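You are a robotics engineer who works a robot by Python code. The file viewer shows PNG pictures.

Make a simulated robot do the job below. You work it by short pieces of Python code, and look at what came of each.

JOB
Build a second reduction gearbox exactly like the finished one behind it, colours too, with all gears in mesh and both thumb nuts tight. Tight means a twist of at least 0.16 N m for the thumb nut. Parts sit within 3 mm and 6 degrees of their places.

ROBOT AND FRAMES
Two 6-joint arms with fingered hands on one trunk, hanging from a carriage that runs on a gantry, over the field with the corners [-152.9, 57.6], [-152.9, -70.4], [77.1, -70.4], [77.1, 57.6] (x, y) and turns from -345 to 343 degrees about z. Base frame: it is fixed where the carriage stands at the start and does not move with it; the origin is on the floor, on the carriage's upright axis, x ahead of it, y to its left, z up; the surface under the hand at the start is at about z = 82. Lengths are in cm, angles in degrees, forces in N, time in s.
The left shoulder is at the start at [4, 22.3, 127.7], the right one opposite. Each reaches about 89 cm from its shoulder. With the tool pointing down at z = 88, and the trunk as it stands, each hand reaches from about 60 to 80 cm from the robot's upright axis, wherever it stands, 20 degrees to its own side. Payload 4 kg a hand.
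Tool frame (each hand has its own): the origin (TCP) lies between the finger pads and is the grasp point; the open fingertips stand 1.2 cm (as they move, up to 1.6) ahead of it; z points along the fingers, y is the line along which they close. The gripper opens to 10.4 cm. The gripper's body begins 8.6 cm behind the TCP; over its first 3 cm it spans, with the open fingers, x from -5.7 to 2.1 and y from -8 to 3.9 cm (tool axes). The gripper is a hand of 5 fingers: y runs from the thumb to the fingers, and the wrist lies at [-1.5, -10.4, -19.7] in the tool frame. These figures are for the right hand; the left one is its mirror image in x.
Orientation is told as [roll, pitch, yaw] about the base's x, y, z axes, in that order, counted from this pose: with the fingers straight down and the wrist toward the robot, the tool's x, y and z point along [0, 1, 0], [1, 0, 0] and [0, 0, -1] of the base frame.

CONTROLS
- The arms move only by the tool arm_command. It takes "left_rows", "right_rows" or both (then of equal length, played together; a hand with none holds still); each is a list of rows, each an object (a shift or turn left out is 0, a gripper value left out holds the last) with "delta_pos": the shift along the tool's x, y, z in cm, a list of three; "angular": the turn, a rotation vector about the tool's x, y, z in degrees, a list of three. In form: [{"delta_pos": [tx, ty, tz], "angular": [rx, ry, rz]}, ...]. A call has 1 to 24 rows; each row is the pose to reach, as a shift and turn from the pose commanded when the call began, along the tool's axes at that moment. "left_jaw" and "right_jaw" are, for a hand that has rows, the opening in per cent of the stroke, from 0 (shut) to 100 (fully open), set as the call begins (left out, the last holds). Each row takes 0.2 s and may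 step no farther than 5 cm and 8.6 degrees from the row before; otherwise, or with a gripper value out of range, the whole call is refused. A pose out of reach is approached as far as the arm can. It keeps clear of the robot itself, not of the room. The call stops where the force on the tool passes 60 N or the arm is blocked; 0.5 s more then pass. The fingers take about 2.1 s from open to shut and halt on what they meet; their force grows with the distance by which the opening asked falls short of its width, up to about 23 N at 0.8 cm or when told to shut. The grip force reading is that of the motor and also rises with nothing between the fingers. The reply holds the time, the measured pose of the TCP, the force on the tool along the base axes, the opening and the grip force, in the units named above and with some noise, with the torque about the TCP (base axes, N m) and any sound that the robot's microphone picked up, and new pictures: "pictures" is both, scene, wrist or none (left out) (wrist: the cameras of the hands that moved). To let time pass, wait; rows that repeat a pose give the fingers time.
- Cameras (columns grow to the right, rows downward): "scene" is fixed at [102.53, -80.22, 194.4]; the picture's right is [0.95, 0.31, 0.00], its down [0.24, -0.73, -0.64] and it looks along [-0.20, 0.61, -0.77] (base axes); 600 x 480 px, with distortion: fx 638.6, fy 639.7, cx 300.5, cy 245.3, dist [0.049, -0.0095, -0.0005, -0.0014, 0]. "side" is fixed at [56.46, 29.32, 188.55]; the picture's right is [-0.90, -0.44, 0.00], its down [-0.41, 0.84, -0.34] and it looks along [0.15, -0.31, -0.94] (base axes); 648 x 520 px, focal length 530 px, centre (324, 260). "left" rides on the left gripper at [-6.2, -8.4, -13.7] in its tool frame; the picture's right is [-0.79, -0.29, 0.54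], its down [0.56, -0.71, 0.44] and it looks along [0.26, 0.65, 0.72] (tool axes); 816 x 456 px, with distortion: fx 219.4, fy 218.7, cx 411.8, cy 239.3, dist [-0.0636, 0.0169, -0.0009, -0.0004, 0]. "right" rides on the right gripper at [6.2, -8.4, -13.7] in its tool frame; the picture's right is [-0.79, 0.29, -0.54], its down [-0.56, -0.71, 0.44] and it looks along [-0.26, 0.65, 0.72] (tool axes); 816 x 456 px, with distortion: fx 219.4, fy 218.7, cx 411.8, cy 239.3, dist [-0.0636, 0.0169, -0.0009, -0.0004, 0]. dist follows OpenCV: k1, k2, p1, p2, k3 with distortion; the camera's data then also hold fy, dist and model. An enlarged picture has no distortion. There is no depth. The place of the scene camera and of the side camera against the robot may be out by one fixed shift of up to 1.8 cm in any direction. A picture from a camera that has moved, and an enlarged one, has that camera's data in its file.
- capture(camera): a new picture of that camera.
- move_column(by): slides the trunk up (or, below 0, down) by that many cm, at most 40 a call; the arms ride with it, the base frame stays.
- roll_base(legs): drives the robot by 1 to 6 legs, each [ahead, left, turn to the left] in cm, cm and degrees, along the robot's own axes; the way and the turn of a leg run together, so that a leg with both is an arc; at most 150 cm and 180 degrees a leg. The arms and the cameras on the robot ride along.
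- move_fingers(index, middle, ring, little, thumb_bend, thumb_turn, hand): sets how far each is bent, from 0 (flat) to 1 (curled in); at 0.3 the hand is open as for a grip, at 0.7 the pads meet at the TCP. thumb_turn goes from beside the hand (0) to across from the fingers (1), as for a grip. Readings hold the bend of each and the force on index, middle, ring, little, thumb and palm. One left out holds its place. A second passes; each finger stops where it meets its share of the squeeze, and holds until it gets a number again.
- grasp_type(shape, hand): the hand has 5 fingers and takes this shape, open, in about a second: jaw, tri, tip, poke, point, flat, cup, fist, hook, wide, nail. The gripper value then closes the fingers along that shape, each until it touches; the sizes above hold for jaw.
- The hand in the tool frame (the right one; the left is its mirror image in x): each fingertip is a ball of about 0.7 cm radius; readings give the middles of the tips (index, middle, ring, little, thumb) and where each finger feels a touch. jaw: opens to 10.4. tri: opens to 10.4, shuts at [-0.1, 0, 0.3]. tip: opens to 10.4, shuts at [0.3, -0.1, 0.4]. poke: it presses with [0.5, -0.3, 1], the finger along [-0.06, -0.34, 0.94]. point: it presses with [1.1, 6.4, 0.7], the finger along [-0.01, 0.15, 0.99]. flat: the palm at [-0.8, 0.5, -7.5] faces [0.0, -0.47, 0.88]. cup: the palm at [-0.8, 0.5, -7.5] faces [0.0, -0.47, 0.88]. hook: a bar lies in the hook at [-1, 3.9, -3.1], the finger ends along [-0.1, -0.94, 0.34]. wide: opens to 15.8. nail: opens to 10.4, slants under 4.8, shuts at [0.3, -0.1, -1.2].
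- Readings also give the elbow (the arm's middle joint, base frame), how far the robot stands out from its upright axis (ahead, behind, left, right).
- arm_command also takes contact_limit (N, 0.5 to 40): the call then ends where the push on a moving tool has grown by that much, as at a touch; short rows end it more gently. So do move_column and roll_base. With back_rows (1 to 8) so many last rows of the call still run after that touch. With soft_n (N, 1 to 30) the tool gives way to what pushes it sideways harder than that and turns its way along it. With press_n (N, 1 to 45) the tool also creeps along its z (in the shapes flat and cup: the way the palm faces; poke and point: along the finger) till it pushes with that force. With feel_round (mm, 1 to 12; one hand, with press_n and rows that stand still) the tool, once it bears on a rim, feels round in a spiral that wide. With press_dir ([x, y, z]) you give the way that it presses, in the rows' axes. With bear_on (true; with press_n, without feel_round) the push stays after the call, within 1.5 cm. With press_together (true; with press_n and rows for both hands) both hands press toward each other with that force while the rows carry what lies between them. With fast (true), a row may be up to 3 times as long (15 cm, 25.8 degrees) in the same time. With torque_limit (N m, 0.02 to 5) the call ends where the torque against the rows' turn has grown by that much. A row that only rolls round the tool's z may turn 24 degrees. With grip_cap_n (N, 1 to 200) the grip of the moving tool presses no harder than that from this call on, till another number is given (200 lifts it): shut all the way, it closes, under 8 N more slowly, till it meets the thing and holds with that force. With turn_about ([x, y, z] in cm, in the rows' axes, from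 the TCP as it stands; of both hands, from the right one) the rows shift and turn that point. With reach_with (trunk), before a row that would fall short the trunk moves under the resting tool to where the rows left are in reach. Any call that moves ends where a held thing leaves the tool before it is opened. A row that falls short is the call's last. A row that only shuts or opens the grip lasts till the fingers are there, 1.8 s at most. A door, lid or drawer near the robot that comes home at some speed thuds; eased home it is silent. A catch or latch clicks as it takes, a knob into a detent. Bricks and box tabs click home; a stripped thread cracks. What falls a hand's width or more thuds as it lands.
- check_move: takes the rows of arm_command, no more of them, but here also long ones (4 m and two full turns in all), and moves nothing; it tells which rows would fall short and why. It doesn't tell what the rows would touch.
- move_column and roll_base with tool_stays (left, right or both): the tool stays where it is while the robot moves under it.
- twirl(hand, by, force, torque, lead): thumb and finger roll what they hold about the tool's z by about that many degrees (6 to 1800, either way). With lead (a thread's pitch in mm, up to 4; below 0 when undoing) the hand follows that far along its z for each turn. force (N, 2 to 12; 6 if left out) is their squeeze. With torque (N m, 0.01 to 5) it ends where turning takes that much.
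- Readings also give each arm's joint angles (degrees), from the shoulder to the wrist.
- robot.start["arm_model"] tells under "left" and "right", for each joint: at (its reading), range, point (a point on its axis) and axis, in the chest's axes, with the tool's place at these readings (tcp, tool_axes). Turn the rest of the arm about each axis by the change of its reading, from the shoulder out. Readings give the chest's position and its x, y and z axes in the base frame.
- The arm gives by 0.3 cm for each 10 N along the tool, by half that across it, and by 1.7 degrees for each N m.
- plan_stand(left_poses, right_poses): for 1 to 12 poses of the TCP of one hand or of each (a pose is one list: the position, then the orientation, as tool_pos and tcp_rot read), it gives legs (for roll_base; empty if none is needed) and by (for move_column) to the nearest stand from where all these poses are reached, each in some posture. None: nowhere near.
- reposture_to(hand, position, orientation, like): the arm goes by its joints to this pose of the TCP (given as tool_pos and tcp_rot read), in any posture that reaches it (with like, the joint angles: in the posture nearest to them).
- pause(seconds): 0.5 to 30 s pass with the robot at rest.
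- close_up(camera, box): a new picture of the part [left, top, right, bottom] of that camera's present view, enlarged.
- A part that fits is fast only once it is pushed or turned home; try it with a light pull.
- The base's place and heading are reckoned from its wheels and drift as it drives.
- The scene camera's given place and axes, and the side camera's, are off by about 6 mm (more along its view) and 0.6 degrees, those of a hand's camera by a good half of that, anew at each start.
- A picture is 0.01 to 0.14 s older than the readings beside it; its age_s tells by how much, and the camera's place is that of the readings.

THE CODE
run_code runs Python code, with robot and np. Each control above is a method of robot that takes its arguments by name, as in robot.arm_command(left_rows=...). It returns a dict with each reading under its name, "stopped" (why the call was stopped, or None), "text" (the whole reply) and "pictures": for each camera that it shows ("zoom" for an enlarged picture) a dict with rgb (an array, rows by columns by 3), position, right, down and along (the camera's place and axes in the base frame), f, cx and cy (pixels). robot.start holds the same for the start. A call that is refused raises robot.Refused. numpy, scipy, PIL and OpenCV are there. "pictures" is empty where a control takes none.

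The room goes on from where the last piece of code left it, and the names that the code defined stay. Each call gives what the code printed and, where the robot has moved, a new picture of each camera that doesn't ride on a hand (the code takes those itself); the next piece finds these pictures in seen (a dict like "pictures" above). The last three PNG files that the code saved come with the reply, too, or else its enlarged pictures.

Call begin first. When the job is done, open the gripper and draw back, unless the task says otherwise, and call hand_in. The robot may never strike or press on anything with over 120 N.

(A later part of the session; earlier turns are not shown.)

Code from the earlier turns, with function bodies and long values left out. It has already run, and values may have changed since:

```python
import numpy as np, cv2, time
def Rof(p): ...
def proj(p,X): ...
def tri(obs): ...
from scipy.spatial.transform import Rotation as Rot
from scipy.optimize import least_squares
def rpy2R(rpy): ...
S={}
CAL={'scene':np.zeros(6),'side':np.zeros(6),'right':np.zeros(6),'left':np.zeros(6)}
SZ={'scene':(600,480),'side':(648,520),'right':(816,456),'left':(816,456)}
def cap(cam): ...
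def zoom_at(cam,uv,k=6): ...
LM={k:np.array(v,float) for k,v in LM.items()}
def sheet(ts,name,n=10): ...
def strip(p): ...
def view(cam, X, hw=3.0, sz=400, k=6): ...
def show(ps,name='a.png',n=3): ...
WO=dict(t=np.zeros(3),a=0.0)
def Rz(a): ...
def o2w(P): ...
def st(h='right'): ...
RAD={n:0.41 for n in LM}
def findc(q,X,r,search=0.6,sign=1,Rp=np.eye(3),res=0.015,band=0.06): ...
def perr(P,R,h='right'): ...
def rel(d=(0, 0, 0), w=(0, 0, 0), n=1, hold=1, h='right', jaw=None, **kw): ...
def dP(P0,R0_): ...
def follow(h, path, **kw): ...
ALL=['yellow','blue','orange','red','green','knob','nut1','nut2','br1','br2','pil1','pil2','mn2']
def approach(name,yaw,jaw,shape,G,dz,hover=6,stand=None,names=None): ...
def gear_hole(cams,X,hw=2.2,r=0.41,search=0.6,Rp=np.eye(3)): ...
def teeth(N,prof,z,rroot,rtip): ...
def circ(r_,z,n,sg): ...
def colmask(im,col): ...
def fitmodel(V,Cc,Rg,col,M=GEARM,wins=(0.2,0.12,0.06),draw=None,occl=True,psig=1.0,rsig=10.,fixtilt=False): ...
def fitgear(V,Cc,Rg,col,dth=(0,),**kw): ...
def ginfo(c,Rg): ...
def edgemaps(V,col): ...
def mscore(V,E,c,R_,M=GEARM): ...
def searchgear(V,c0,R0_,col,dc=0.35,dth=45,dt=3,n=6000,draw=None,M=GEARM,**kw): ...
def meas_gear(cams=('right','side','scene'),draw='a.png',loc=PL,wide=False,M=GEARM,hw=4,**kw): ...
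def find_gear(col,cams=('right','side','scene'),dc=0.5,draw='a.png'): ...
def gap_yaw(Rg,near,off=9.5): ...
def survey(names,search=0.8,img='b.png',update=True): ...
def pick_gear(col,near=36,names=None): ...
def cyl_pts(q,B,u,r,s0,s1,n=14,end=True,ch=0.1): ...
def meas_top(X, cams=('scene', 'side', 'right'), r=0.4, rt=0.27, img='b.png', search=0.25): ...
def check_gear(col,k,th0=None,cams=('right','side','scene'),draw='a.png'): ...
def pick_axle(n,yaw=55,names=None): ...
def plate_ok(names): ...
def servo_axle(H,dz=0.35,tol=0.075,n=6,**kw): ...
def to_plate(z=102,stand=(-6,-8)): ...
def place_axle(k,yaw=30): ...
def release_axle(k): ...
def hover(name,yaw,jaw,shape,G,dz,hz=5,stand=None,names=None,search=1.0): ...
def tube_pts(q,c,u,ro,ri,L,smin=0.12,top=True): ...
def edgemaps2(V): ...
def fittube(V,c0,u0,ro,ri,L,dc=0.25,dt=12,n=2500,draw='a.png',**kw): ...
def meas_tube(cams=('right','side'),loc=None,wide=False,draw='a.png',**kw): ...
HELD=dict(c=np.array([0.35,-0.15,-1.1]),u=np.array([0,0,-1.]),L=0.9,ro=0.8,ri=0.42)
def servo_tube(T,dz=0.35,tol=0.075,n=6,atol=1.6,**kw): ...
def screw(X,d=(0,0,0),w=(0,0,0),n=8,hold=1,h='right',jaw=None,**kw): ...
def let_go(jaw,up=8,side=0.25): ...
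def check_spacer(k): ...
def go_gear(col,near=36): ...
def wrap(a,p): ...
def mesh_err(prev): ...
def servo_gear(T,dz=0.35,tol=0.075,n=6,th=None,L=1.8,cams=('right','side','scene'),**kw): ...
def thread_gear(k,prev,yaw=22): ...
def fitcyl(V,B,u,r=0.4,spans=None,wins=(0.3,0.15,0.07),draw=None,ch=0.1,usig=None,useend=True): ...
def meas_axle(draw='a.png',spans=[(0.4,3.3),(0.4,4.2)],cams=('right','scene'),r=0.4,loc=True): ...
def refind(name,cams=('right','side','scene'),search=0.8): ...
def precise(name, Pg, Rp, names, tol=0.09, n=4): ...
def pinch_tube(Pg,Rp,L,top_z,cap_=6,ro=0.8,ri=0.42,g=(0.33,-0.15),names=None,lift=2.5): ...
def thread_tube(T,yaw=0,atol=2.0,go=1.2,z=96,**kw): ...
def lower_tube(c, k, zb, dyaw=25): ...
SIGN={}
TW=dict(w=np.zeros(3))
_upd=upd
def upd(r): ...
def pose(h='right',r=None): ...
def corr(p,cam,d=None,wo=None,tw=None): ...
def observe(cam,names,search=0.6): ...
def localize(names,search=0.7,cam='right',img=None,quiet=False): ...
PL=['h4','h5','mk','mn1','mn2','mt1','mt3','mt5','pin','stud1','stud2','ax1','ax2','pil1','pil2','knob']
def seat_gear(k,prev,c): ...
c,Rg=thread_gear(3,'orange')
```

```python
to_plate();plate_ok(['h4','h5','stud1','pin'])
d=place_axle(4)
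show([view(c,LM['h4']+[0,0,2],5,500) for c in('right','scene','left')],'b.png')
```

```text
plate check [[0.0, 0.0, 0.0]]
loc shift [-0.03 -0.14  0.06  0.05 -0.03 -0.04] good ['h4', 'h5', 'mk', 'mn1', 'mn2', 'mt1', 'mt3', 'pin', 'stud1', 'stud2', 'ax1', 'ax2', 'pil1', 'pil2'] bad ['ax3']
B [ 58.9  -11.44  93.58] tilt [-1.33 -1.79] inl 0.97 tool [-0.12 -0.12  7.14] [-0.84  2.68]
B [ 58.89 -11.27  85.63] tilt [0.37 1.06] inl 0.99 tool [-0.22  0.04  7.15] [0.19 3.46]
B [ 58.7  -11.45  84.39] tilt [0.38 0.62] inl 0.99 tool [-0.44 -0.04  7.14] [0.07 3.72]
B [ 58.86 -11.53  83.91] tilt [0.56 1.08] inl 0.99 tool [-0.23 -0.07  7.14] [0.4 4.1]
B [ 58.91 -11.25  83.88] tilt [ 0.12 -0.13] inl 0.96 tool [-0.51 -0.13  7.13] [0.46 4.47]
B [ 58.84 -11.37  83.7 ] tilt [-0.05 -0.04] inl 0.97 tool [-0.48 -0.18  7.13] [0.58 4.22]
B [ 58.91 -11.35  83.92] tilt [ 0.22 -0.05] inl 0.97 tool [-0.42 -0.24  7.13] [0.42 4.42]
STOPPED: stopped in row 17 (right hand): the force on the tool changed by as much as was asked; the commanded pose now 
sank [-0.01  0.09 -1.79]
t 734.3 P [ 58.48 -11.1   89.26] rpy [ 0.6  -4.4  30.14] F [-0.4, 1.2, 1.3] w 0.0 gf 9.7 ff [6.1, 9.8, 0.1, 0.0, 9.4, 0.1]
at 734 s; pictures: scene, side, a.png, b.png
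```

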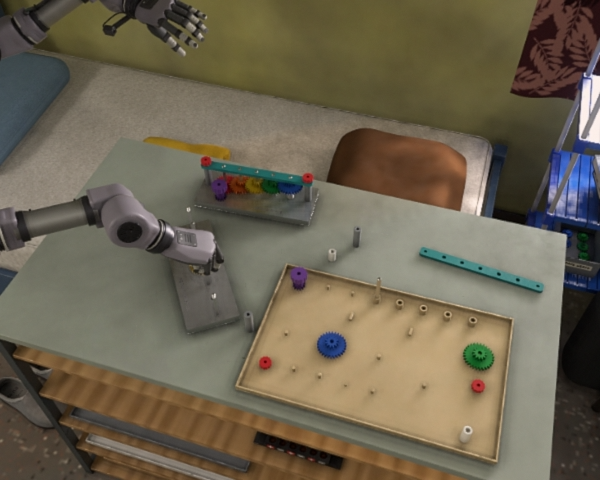

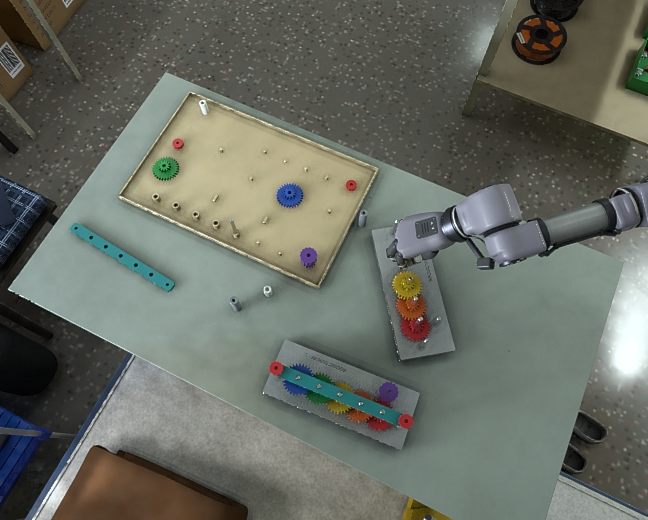

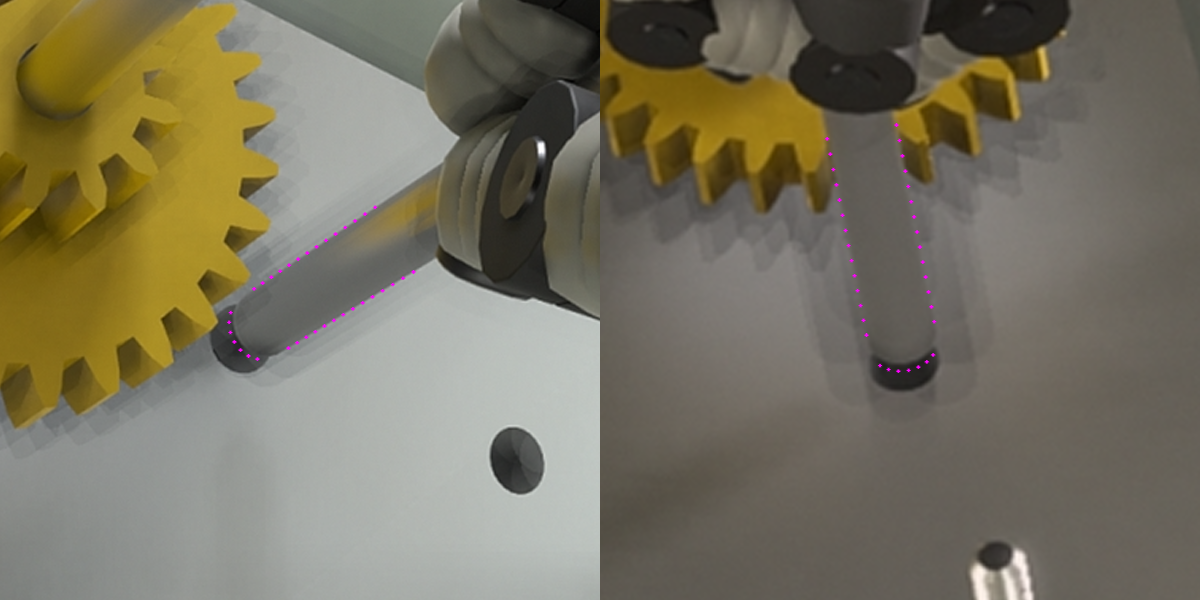

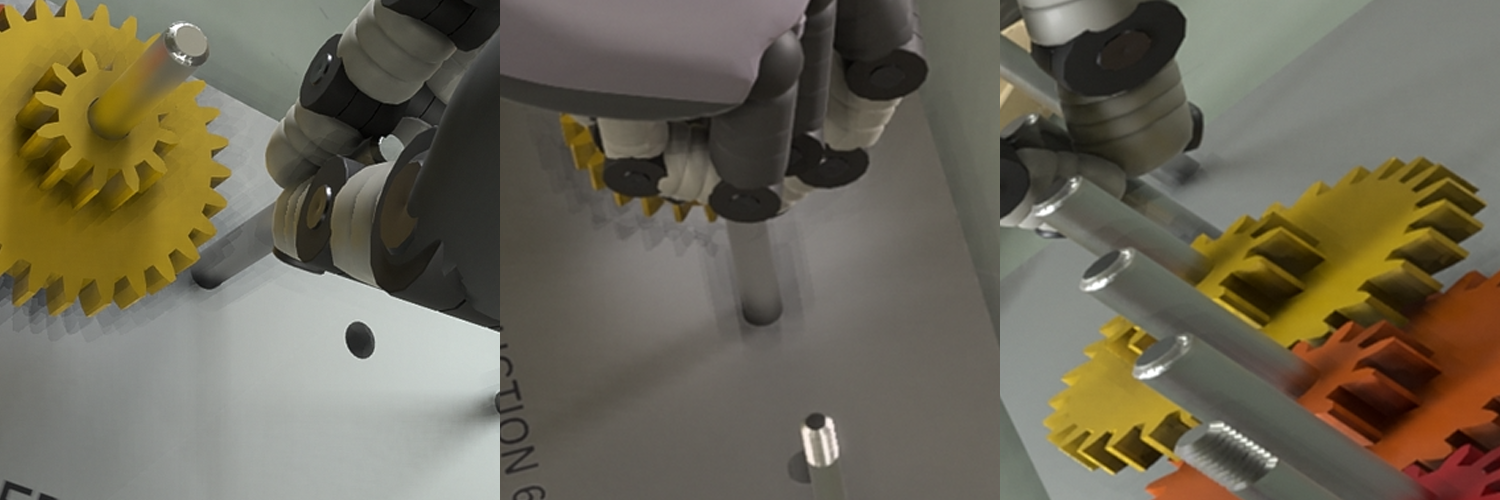

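```python
release_axle(4);PL.remove('h4');PL.remove('ax3');RAD['ax4']=0.27;SIGN['ax4']=0
G_T=np.array([-0.1,0.1,0.6])
def precise(name,Pg,Rp,names,tol=0.12,n=5):
    for i in range(n):
        localize(names,search=0.4,quiet=True);e,w=perr(Pg,Rp);print('   err',e)
        if np.hypot(*e[:2])<tol and abs(e[2])<0.2: return True
        if i<n-1: rel(e*0.55,hold=2)
    return False
NM=ALL+['mt5','mt3']
Pg,Rp=hover('s3',5,30,'tri',G_T,-0.9,hz=3.5,names=NM)
c,u=pinch_tube(Pg,Rp,2.7,LM['s3'][2],cap_=7,g=(-0.1,0.1),names=NM)
```

```text
loc shift [-0.   -0.18  0.12 -0.07 -0.06  0.05] good ['h5', 'mk', 'mn1', 'mn2', 'mt1', 'mt3', 'mt5', 'pin', 'stud1', 'stud2', 'ax1', 'ax2', 'pil1', 'pil2', 'ax3'] bad []
top [[-0.01, 0.03], [0.0, -0.02], [-0.0, -0.02]] (array([ 58.87, -11.36,  90.26]), [0.01, 0.0, 0.01])
loc shift [ 0.21  0.29 -0.1   0.09  0.02 -0.03] good ['blue', 'knob', 'br1', 'br2', 'pil2', 'mn2'] bad []
s3 seen at [[-0.02, -0.0, 0.0], [0.02, -0.01, 0.0], [-0.01, -0.02, 0.0]]
loc shift [-0.21  0.02 -0.07 -0.07  0.01  0.01] good ['knob', 'br1', 'br2', 'pil2'] bad []
loc shift [ 0.   -0.04  0.03 -0.04  0.04  0.01] good ['knob', 'br1', 'br2', 'pil2'] bad []
   err [-0.   -0.02 -0.02]
t 752.4 P [81.77  4.78 84.  ] rpy [-0.48  0.3   4.92] F [-0.2, 0.8, 0.5] w 2.87 gf 0.1 ff [0.0, 0.0, 0.0, 0.1, 0.1, 0.0]
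t 755.0 P [81.72  4.78 83.99] rpy [-0.5   0.3   4.92] F [0.3, -0.4, 0.0] w 0.83 gf 6.4 ff [3.9, 3.5, 0.0, 0.1, 7.0, 0.0]
[[0.66, 1.21, 0.35], [-0.89, 1.15, 0.4], [-2.72, -0.46, -6.67], [-4.21, -0.84, -7.0], [-0.01, -1.14, 0.29]] [[0.42, 0.94, 0.4], [-0.68, 0.85, 0.41], None, None, [-0.06, -0.51, 0.34]]
t 756.7 P [81.65  4.72 86.5 ] rpy [-0.3   0.1   5.32] F [0.4, 0.1, -0.3] w 0.79 gf 6.7 ff [4.0, 3.5, 0.0, 0.1, 6.9, 0.0]
[[0.38, 0.92, 0.36], [-0.63, 0.76, 0.36], None, None, [-0.03, -0.52, 0.29]]
top [82.03  4.76 86.88] tilt [2.55 1.17] sc 0.50 tool [-0.14  0.6  -0.44] [0.64 2.52]
at 757 s; pictures: scene, side, c.png, a.png
```

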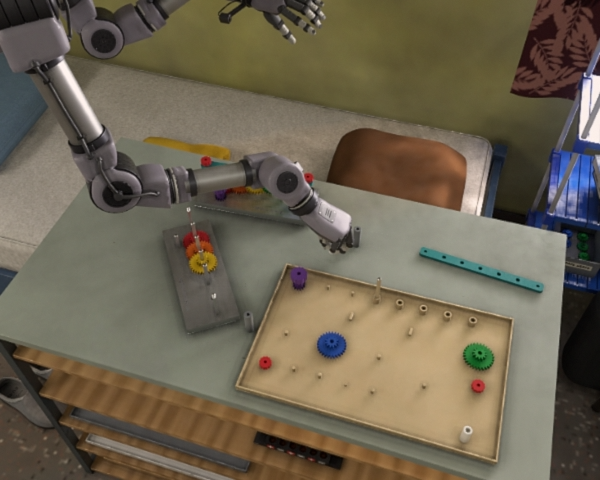

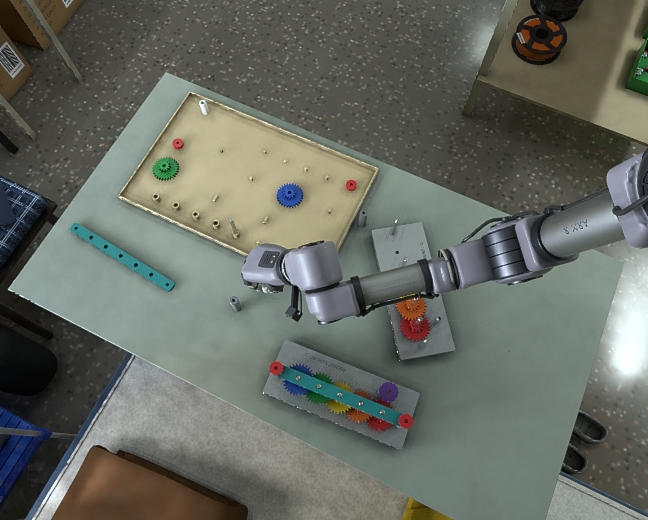

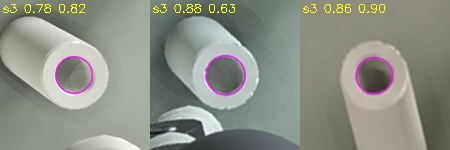

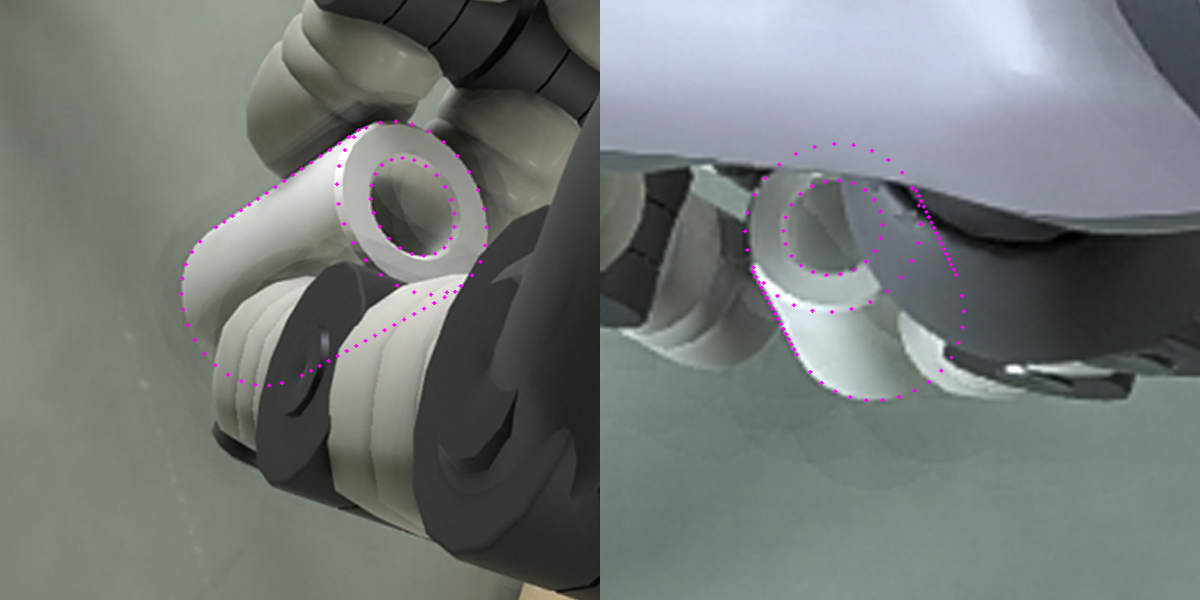

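```python
to_plate(z=99);plate_ok(['h5','stud1','pin'])
HELD['c']=np.array([-0.12,0.35,-0.35])
c,u,stp=thread_tube(LM['ax4'],yaw=5,go=1.4)
```

```text
plate check [[-0.01, 0.02, 0.0]]
loc shift [-0.01 -0.1  -0.07  0.02 -0.06 -0.06] good ['h5', 'mn2', 'mt3', 'stud1', 'ax1', 'ax2', 'pil2'] bad []
top [ 59.16 -11.37  96.9 ] tilt [-0.85 -0.26] sc 0.54 tool [-0.12  0.36 -0.49] [0.45 1.78]
top [ 58.69 -11.32  94.14] tilt [-1.89 -1.86] sc 0.51 tool [-0.08  0.42 -0.39] [-1.28 -0.  ]
   e [ 0.09 -0.13 -0.87] w [-1.86  1.89  0.  ]
top [ 58.87 -11.34  93.32] tilt [0.55 0.43] sc 0.50 tool [-0.06  0.2  -0.45] [-0.95  0.21]
   e [ 0.03 -0.01 -0.05] w [ 0.43 -0.55  0.  ]
[ 0.05 -0.06 -1.26]
t 766.9 P [ 58.72 -11.36  91.61] rpy [-1.3  0.4  4.9] F [-0.4, 0.3, -0.5] w 0.88 gf 6.7 ff [4.3, 3.9, 0.0, 0.0, 7.0, 0.0]
top [ 58.9  -11.44  91.92] tilt [0.64 0.06] sc 0.52 tool [-0.16  0.26 -0.31] [-1.32  0.23]
at 767 s; pictures: scene, side, a.png
```

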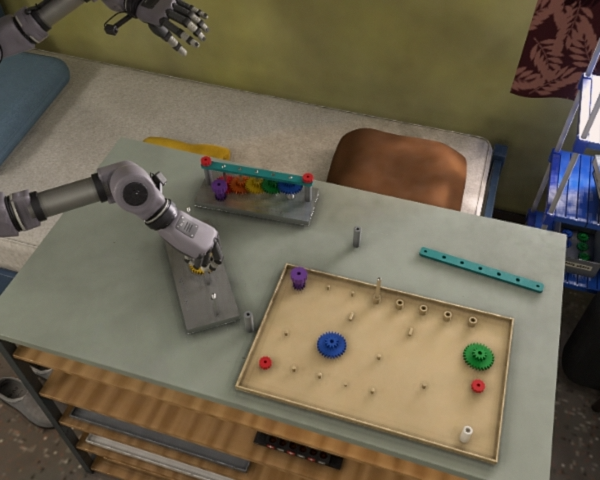

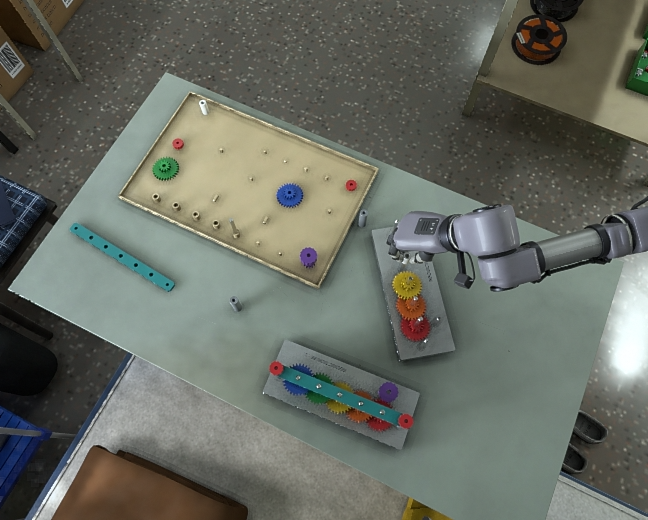

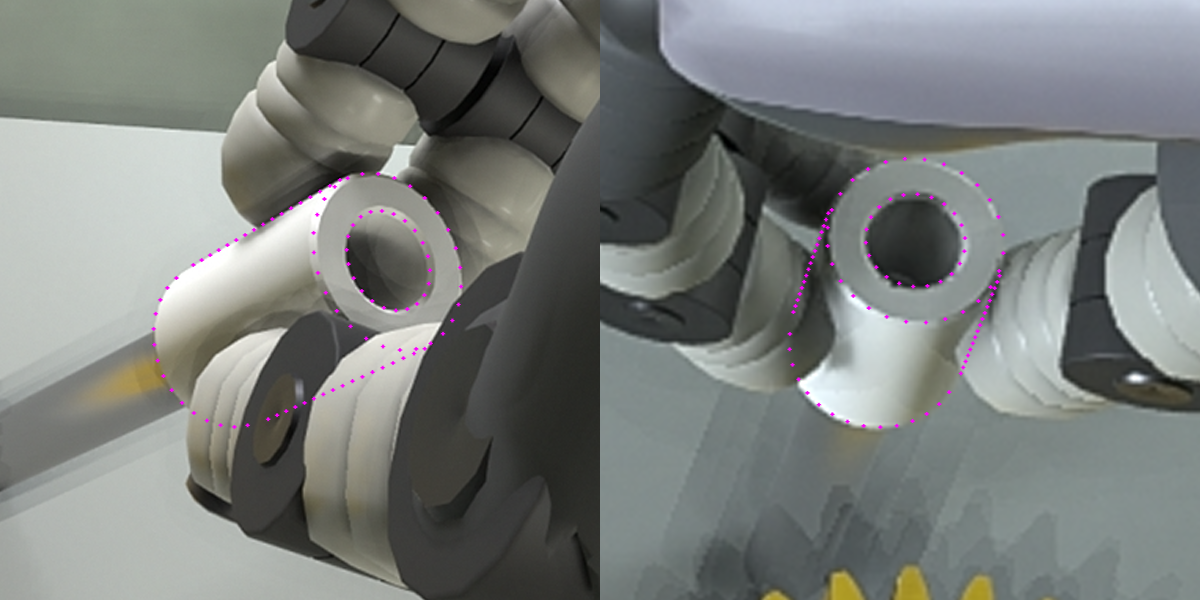

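```python
lower_tube(c,4,85.45)
let_go(26,side=0);check_spacer(4)
ALL+=['mt5']
c,Rg=go_gear('green')
```

```text
t 772.0 P [ 58.43 -11.51  87.85] rpy [-1.    0.3  30.09] F [-0.1, 0.5, -0.3] w 0.88 gf 6.9 ff [4.9, 3.5, 0.0, 0.0, 6.5, 0.0]
bottom at 85.46182603822365 [[0.43, 0.9, 0.45], [-0.61, 0.78, 0.44], None, None, [-0.03, -0.63, 0.3]]
loc shift [ 0.07 -0.14  0.07 -0.06  0.02  0.03] good ['h5', 'mk', 'mn1', 'mn2', 'mt1', 'mt3', 'mt5', 'pin', 'stud1', 'stud2', 'ax1', 'ax2', 'pil1', 'pil2'] bad []
spacer off [-0.02  0.01 -0.02] [-0.21 -0.31] 0.67
top [[-0.02, 0.04], [-0.0, -0.01], [0.01, 0.01]] (array([ 58.87, -11.34,  90.26]), [0.0, 0.0, 0.0])
loc shift [ 0.3   0.15 -0.02  0.06 -0.01 -0.01] good ['nut2', 'br1', 'br2'] bad []
loc shift [-0.08  0.15 -0.02  0.07 -0.02 -0.01] good ['br1', 'br2'] bad []
hole [116.48 -10.92  83.82] 0.95
c [116.47 -10.92  83.83] tilt [-0.12 -0.02] th 0.56 inl 0.99 sc 647
loc shift [ 0.1  -0.07 -0.01  0.02 -0.02 -0.01] good ['br1', 'br2'] bad []
loc shift [-0.09 -0.17  0.01  0.   -0.01  0.01] good ['br2'] bad []
t 796.1 P [116.89 -11.19  82.64] rpy [ 0.1  -0.1  36.17] F [-0.7, 0.1, 2.4] w 3.74 gf 0.0 ff [1.6, 0.0, 0.1, 0.0, 1.8, 0.0]
[[1.21, 2.14, -0.48], None, None, None, [0.48, -2.2, -0.48]]
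t 798.2 P [116.88 -11.2   82.61] rpy [ 0.2  -0.2  36.17] F [-0.6, -0.3, 2.8] w 2.11 gf 8.1 ff [10.3, 0.0, 0.0, 0.0, 9.6, 0.1]
[[0.7, 1.49, -1.2], [-1.06, -0.41, -5.52], [-2.72, -0.59, -6.25], [-4.16, -0.93, -6.85], [-0.02, -2.06, -1.32]] [[0.59, 1.25, -0.83], None, None, None, [0.1, -1.5, -1.2]]
t 799.7 P [116.87 -11.18  84.42] rpy [ 0.1  -0.1  36.17] F [-0.3, 0.1, 0.3] w 2.04 gf 8.0 ff [7.2, 0.1, 0.1, 0.0, 7.6, 0.1]
[[0.61, 1.14, -1.02], None, None, None, [0.09, -1.52, -1.25]]
loc shift [ 0.04  0.21  0.03 -0.01  0.   -0.  ] good ['nut2', 'br2'] bad []
c [116.49 -10.89  85.69] tilt [-0.14  1.84] th 2.42 inl 0.97 sc 308 tool [ 0.31 -0.29 -1.25] [1.67 1.08]
at 800 s; pictures: scene, side, b.png, c.png, a.png
```

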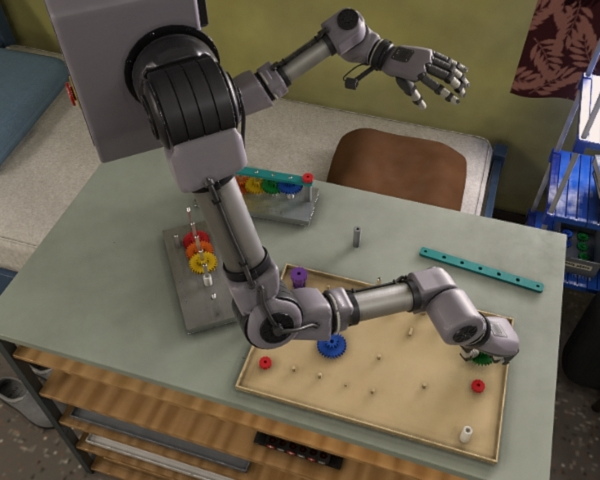

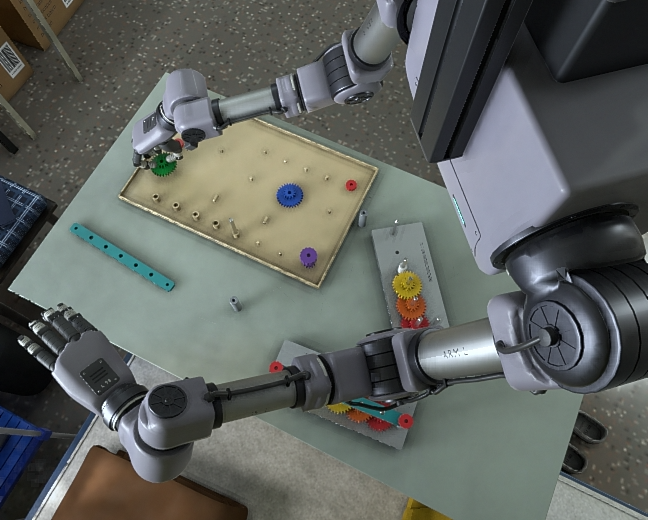

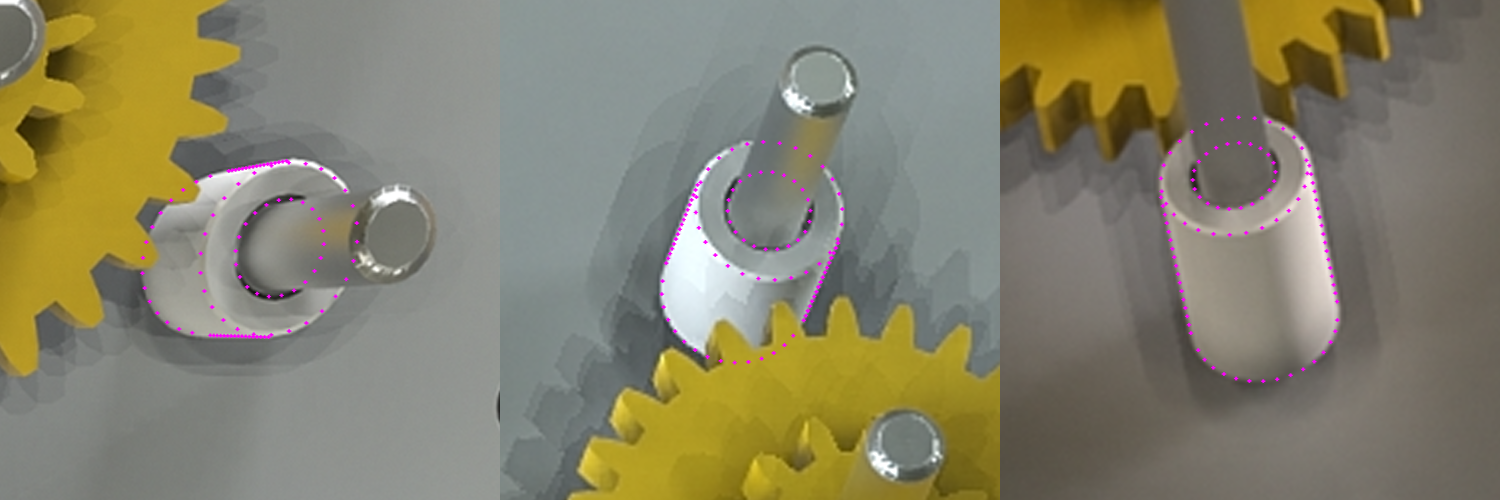

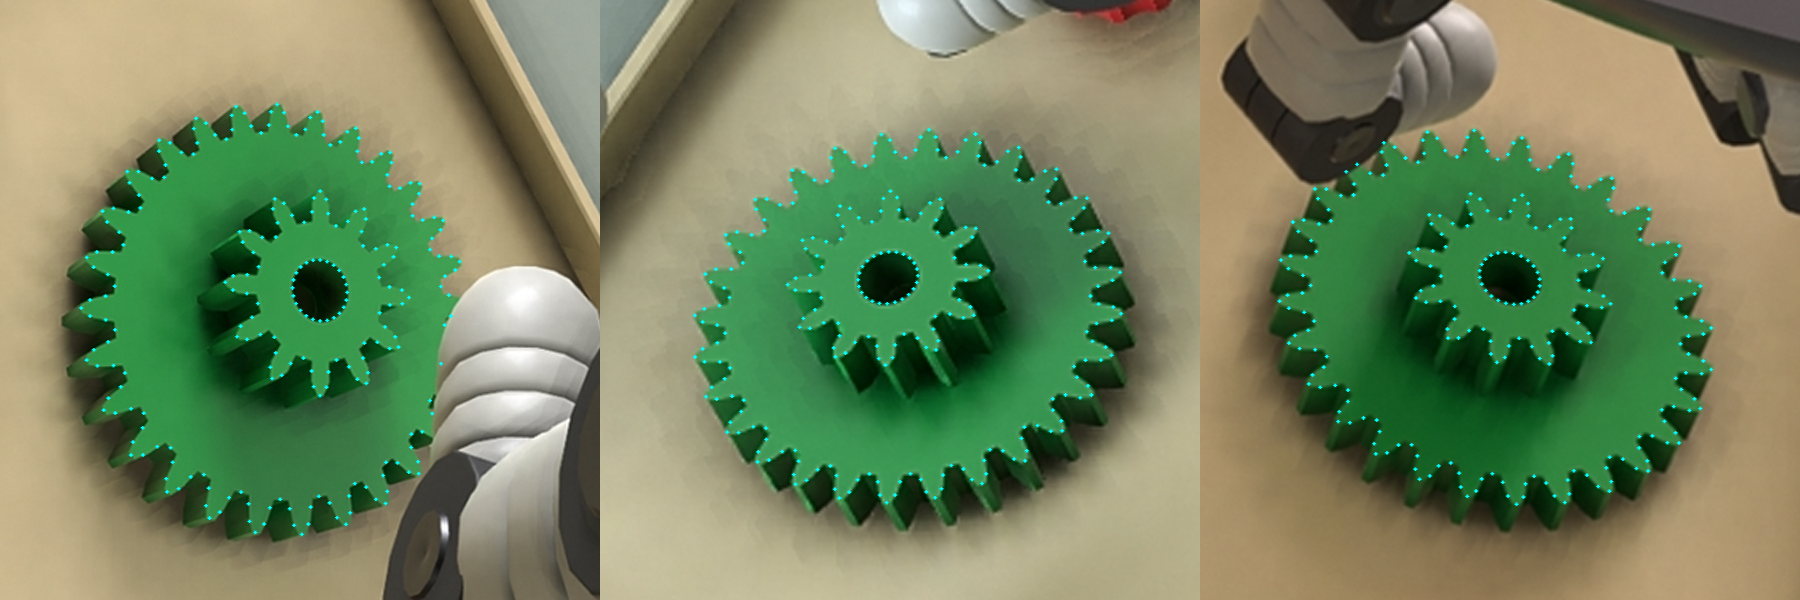

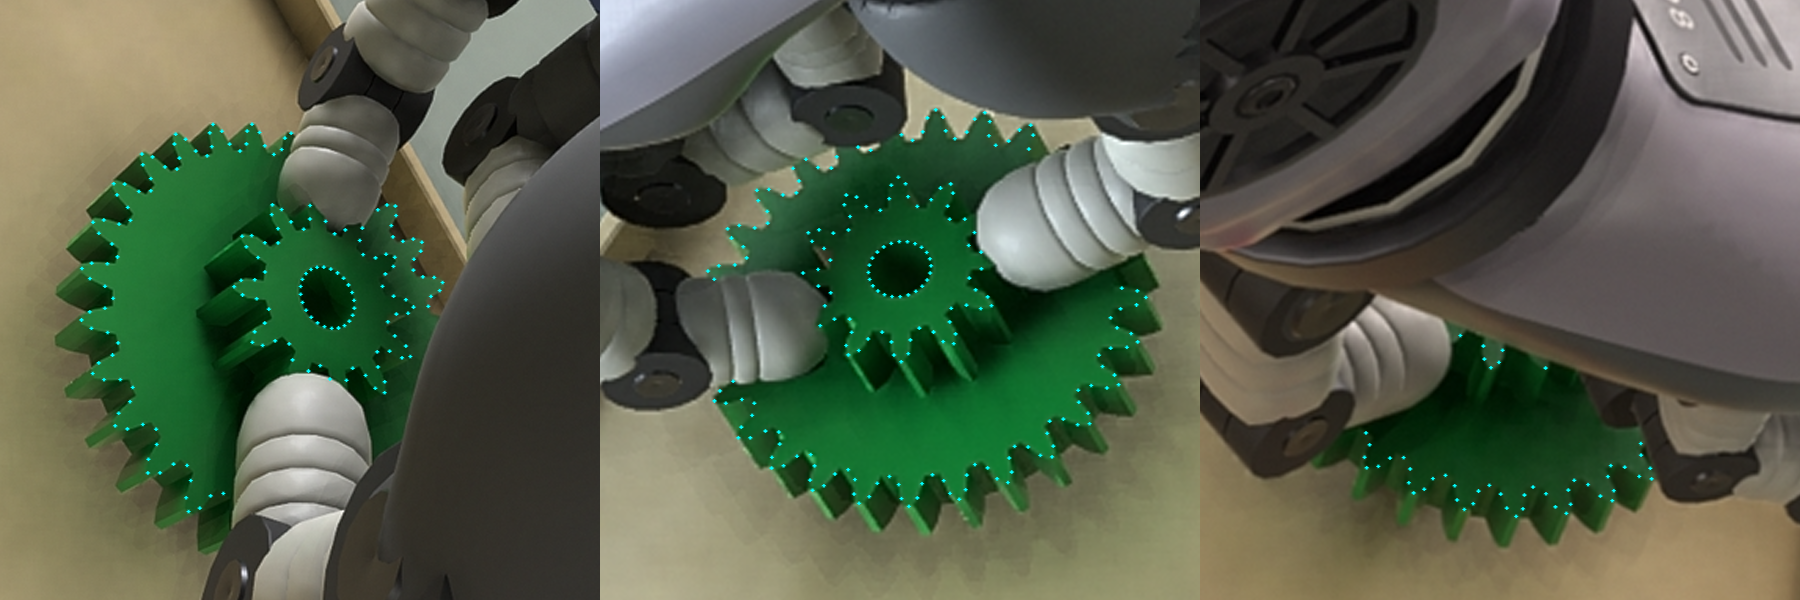

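```python
ALL.remove('green')
c,Rg=thread_gear(4,'yellow')
assert c[2]<91.2
h=seat_gear(4,'yellow',c)
```

```text
yellow c [56.54 -8.07 87.22] tilt [ 0.15 -0.08] th -14.27 off [ 0.06 -0.01 -0.  ] inl 0.96 sc 354
loc shift [-0.27 -0.01 -0.05 -0.11  0.06  0.  ] good ['h5', 'mk', 'mn2', 'mt1', 'mt3', 'pin', 'stud1', 'ax1', 'ax2'] bad []
c [ 58.95 -11.32  93.86] tilt [-1.91  0.61] th -13.49 inl 0.97 sc 267 tool [ 0.39 -0.13 -1.24] [ 2.76 -0.56]
   e [-0.14 -0.01 -1.5 ] w [ 0.61  1.91 -0.  ]
c [ 58.87 -11.42  92.44] tilt [-0.23 -0.17] th -13.46 inl 0.96 sc 268 tool [ 0.44 -0.11 -1.13] [ 2.83 -0.67]
   e [-0.    0.07 -0.08] w [0. 0. 0.]
[ 0.02  0.08 -1.75]
t 811.9 P [ 59.12 -11.65  89.54] rpy [ 2.9   0.4  20.92] F [-0.5, -0.7, -1.1] w 2.04 gf 7.9 ff [8.5, 0.0, 0.0, 0.0, 8.4, 0.0]
c [ 58.87 -11.41  90.83] tilt [-0.23 -0.04] th -13.45 inl 0.98 sc 279 tool [ 0.39 -0.22 -1.35] [ 2.91 -0.65]
t 813.5 P [ 59.24 -11.52  88.13] rpy [ 2.8  0.4 20.9] F [0.0, 1.2, -0.7] w 2.04 gf 7.8 ff [8.5, 0.1, 0.1, 0.0, 8.4, 0.1]
c [ 58.92 -11.32  89.38] tilt [-0.63  0.13] th -13.56 inl 0.94 sc 221 tool [ 0.33 -0.12 -1.22] [ 3.13 -0.94]
   e [-0.05 -0.03] phase 0.3523511263279371
STOPPED: stopped in row 12 (right hand): the force on the tool changed by as much as was asked; the commanded pose now 
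sank [-0.04 -0.06 -1.25] needed -1.2624970967847133
t 816.5 P [ 59.08 -11.6   86.9 ] rpy [ 2.8   0.4  20.91] F [-1.1, 0.1, 0.5] w 2.07 gf 8.0 ff [8.9, 0.0, 0.0, 0.0, 9.3, 0.1]
c [ 58.93 -11.36  88.14] tilt [-0.39  0.05] th -11.57 inl 0.97 sc 208 tool [ 0.31 -0.12 -1.22] [ 2.97 -0.74]
above seat 0.01719834634073436
at 817 s; pictures: scene, side, c.png, a.png
```

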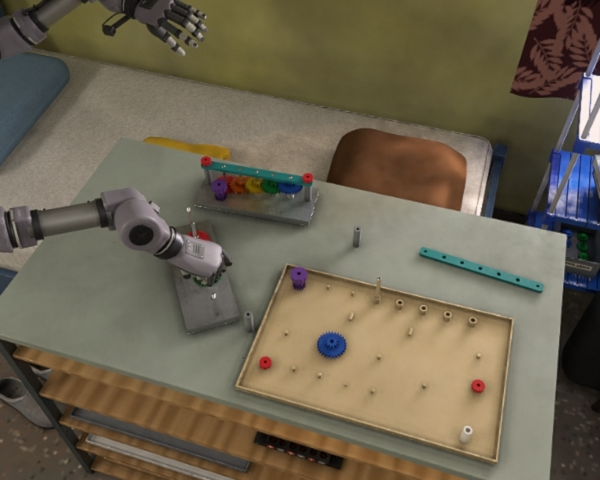

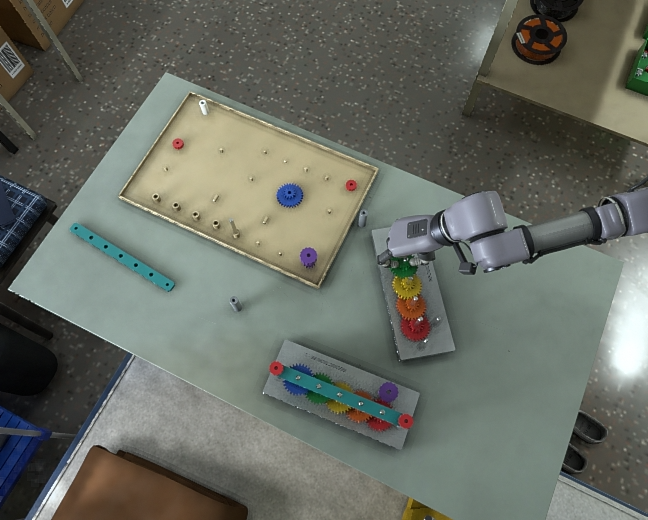

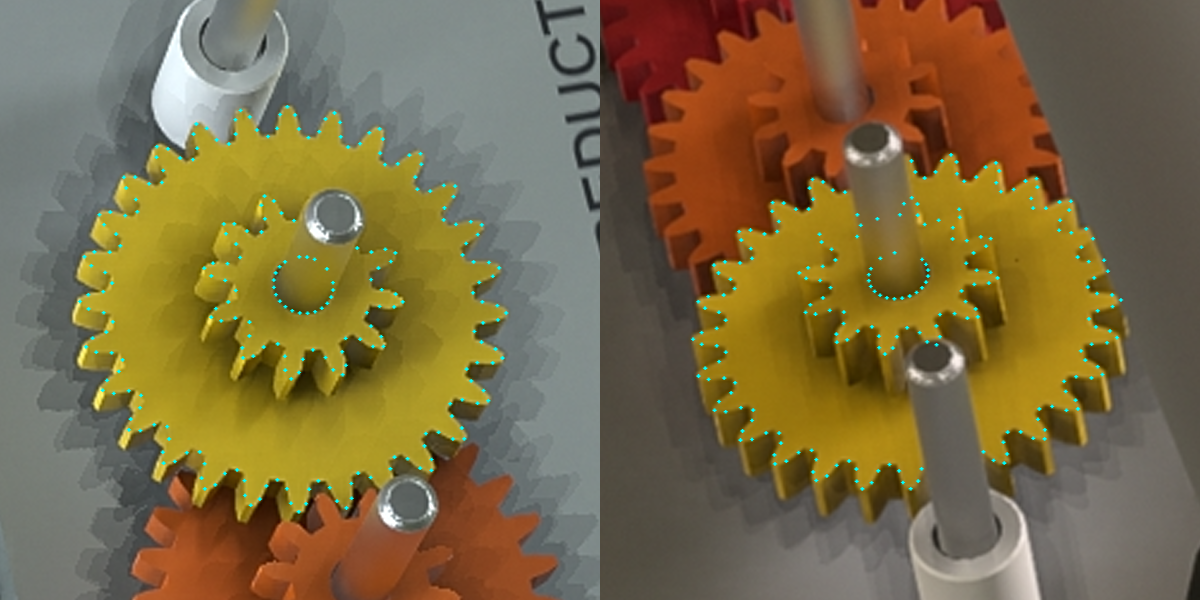

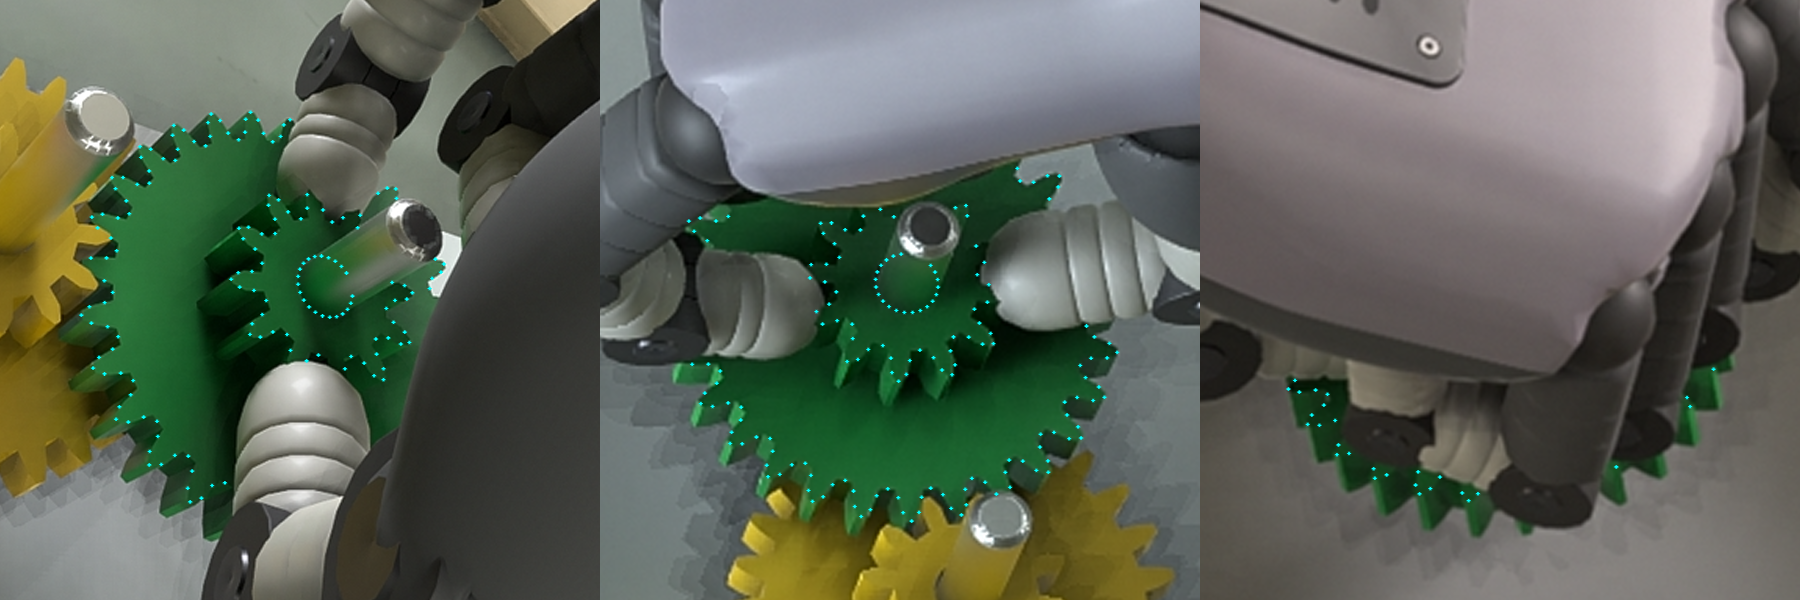

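```python
let_go(33);check_gear('green',4,th0=-11.6,draw='b.png')
survey(['blue','knob','nut1','nut2','s4'],img='d.png')
TS=[]
for i,n in enumerate(['k2','k3','k4','k5']):
    X=np.array([99.05+5*i,-3.75+0.07*i,83.5]);ob=[]
    for cam in('scene','side'):
        q=view(cam,X,2,300);f=findc(q,X,0.5,0.6);ob.append((q,f['uv']));TS.append(f['tile'])
    LM[n],e=tri(ob);RAD[n]=round(f['r'],3);print(n,LM[n],e,f['r'])
sheet(TS,'d.png',8);ALL+=['k2','k3','k4','k5']
pick_axle('a1')
```

```text
loc shift [ 0.    0.02  0.1   0.1   0.   -0.02] good ['h5', 'mk', 'mn1', 'mn2', 'mt1', 'mt3', 'mt5', 'pin', 'stud1', 'stud2', 'ax1', 'ax2', 'pil1', 'pil2'] bad []
green c [ 58.97 -11.36  88.12] tilt [0.02 0.04] th -14.26 off [ 0.09 -0.01  0.  ] inl 0.98 sc 560
blue [ 88.08 -17.2   83.82] moved [0. 0. 0.] 2 [-0.01  0.    0.  ]
knob [77.21 -4.95 86.44] moved [0. 0. 0.] 2 [-0.01  0.    0.  ]
nut1 [ 76.84 -25.24  83.24] moved [0. 0. 0.] 2 [-0. -0.  0.]
nut2 [117.19 -17.6   83.24] moved [0. 0. 0.] 2 [ 0. -0.  0.]
s4 [116.29 -28.35  85.62] moved [-0.01 -0.01  0.  ] 2 [ 0.02 -0.03  0.  ]
k2 [99.04 -3.8  83.64] [0.0, 0.0] 0.4919188983150263
k3 [104.01  -3.67  83.64] [0.0, 0.0] 0.49320584775022125
k4 [109.04  -3.7   83.64] [0.0, 0.0] 0.4916762914815835
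k5 [114.12  -3.56  83.64] [0.01, 0.01] 0.4924957831422133
loc shift [ 0.13 -0.05 -0.13 -0.05 -0.09  0.01] good ['knob', 'nut2', 'br1', 'pil2'] bad []
top [[0.04, -0.07], [0.09, -0.08]] (array([94.11, -3.87, 90.09]), [0.01, 0.01])
loc shift [ 0.11 -0.16  0.12 -0.01  0.03  0.01] good ['knob', 'nut2', 'br1', 'pil2', 'k2'] bad []
t 839.8 P [94.   -3.94 88.99] rpy [-0.3   0.3  55.12] F [0.1, -0.5, 0.9] w 0.02 gf 10.7 ff [5.7, 9.2, 0.0, 0.0, 9.8, 0.0]
[[0.56, 0.16, 0.33], [-1.05, 0.69, 0.38], [-2.71, -0.65, -6.37], [-4.2, -0.84, -6.91], [0.11, -0.57, 0.24]]
t 843.2 P [93.97 -4.08 98.39] rpy [-0.3   0.3  55.12] F [-0.5, -0.3, 0.1] w 0.02 gf 7.6 ff [4.9, 8.4, 0.0, 0.0, 6.8, 0.0]
{'b': array([-0.02,  0.06,  6.83]), 'u': array([-0.02,  0.06, -1.  ])} 0.9714285714285714
at 843 s; pictures: scene, side, d.png, c.png, a.png
```

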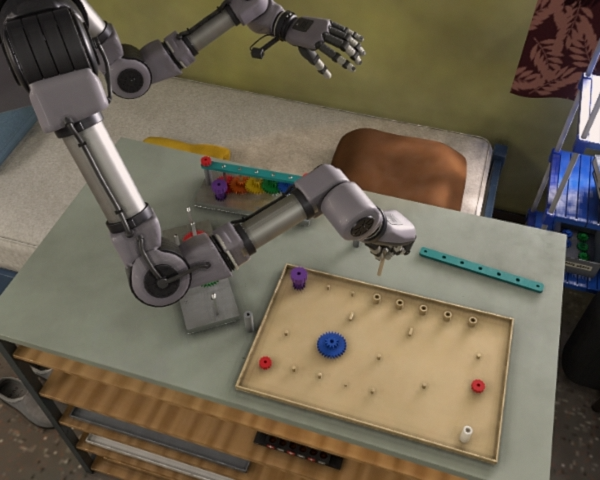

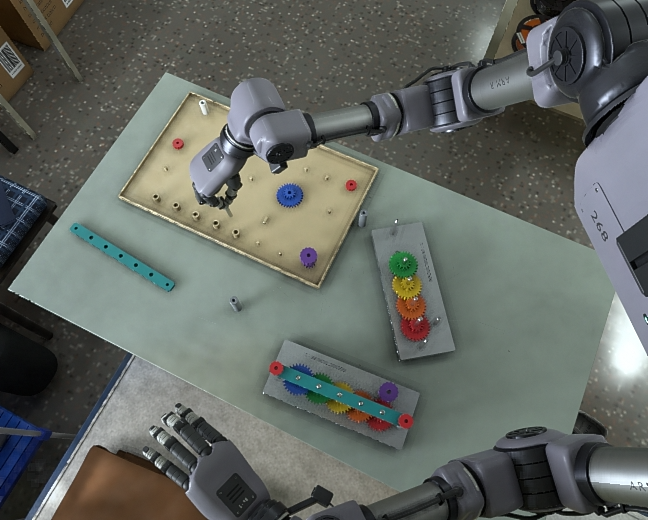

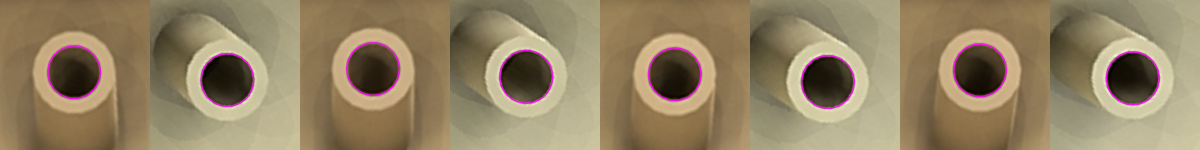

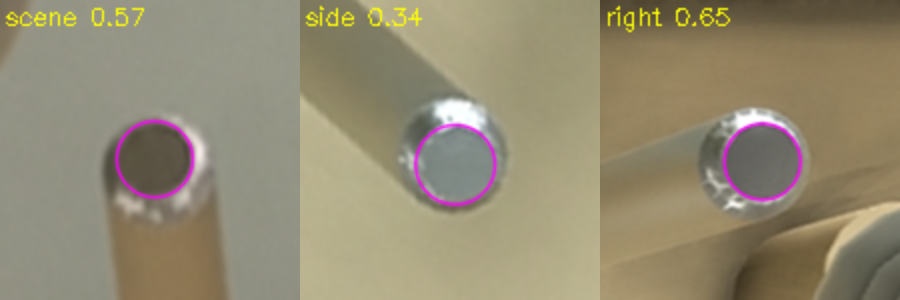

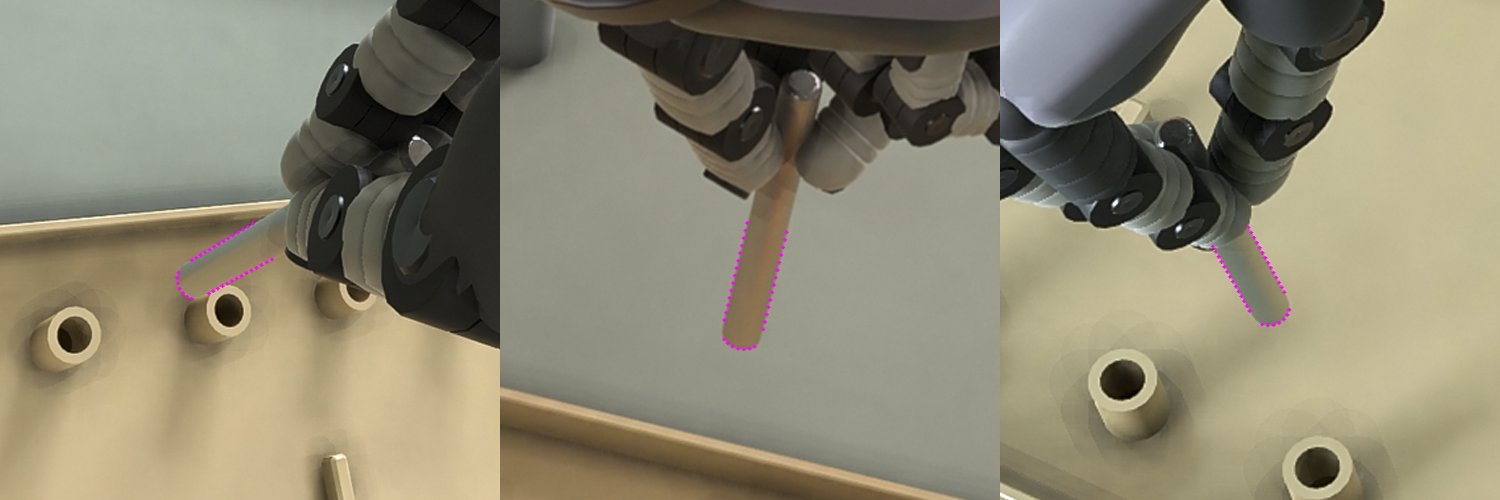

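```python
to_plate();plate_ok(['h5','stud1','pin'])
d=place_axle(5,yaw=42)
show([view(c,LM['h5']+[0,0,3.5],6,600) for c in('right','scene','left')],'b.png')
```

```text
plate check [[0.0, 0.0, 0.0]]
loc shift [-0.19  0.01  0.01 -0.11  0.02  0.03] good ['h5', 'mk', 'mn1', 'mn2', 'mt1', 'mt5', 'pin', 'stud1', 'stud2', 'ax1', 'ax2', 'pil1', 'pil2'] bad []
B [ 61.16 -14.82  93.61] tilt [-0.53  0.48] inl 1.00 tool [-0.24 -0.05  6.83] [-0.55  3.52]
B [ 61.32 -14.64  85.85] tilt [ 0.53 -0.26] inl 0.99 tool [-0.12  0.06  6.84] [-1.31  3.93]
B [ 61.47 -14.62  83.93] tilt [-4.33 -0.73] inl 0.96 tool [-0.3   0.11  6.84] [ 1.62 -0.03]
B [ 61.06 -14.68  83.77] tilt [4.64 0.5 ] inl 0.96 tool [-0.19 -0.16  6.85] [-1.05  3.79]
B [ 61.16 -14.56  84.1 ] tilt [0.35 0.04] inl 0.96 tool [-0.1  -0.14  6.85] [-0.95  3.79]
B [ 61.29 -14.62  84.16] tilt [0.31 0.01] inl 0.94 tool [-0.13 -0.09  6.85] [-0.95  3.74]
STOPPED: stopped in row 17 (right hand): the force on the tool changed by as much as was asked; the commanded pose now 
sank [ 0.09 -0.21 -1.98]
t 860.9 P [ 60.99 -14.89  89.02] rpy [-0.8  -3.4  41.94] F [0.1, -0.8, 0.5] w 0.02 gf 10.0 ff [5.3, 10.8, 0.0, 0.0, 9.2, 0.0]
at 861 s; pictures: scene, side, a.png, b.png
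```

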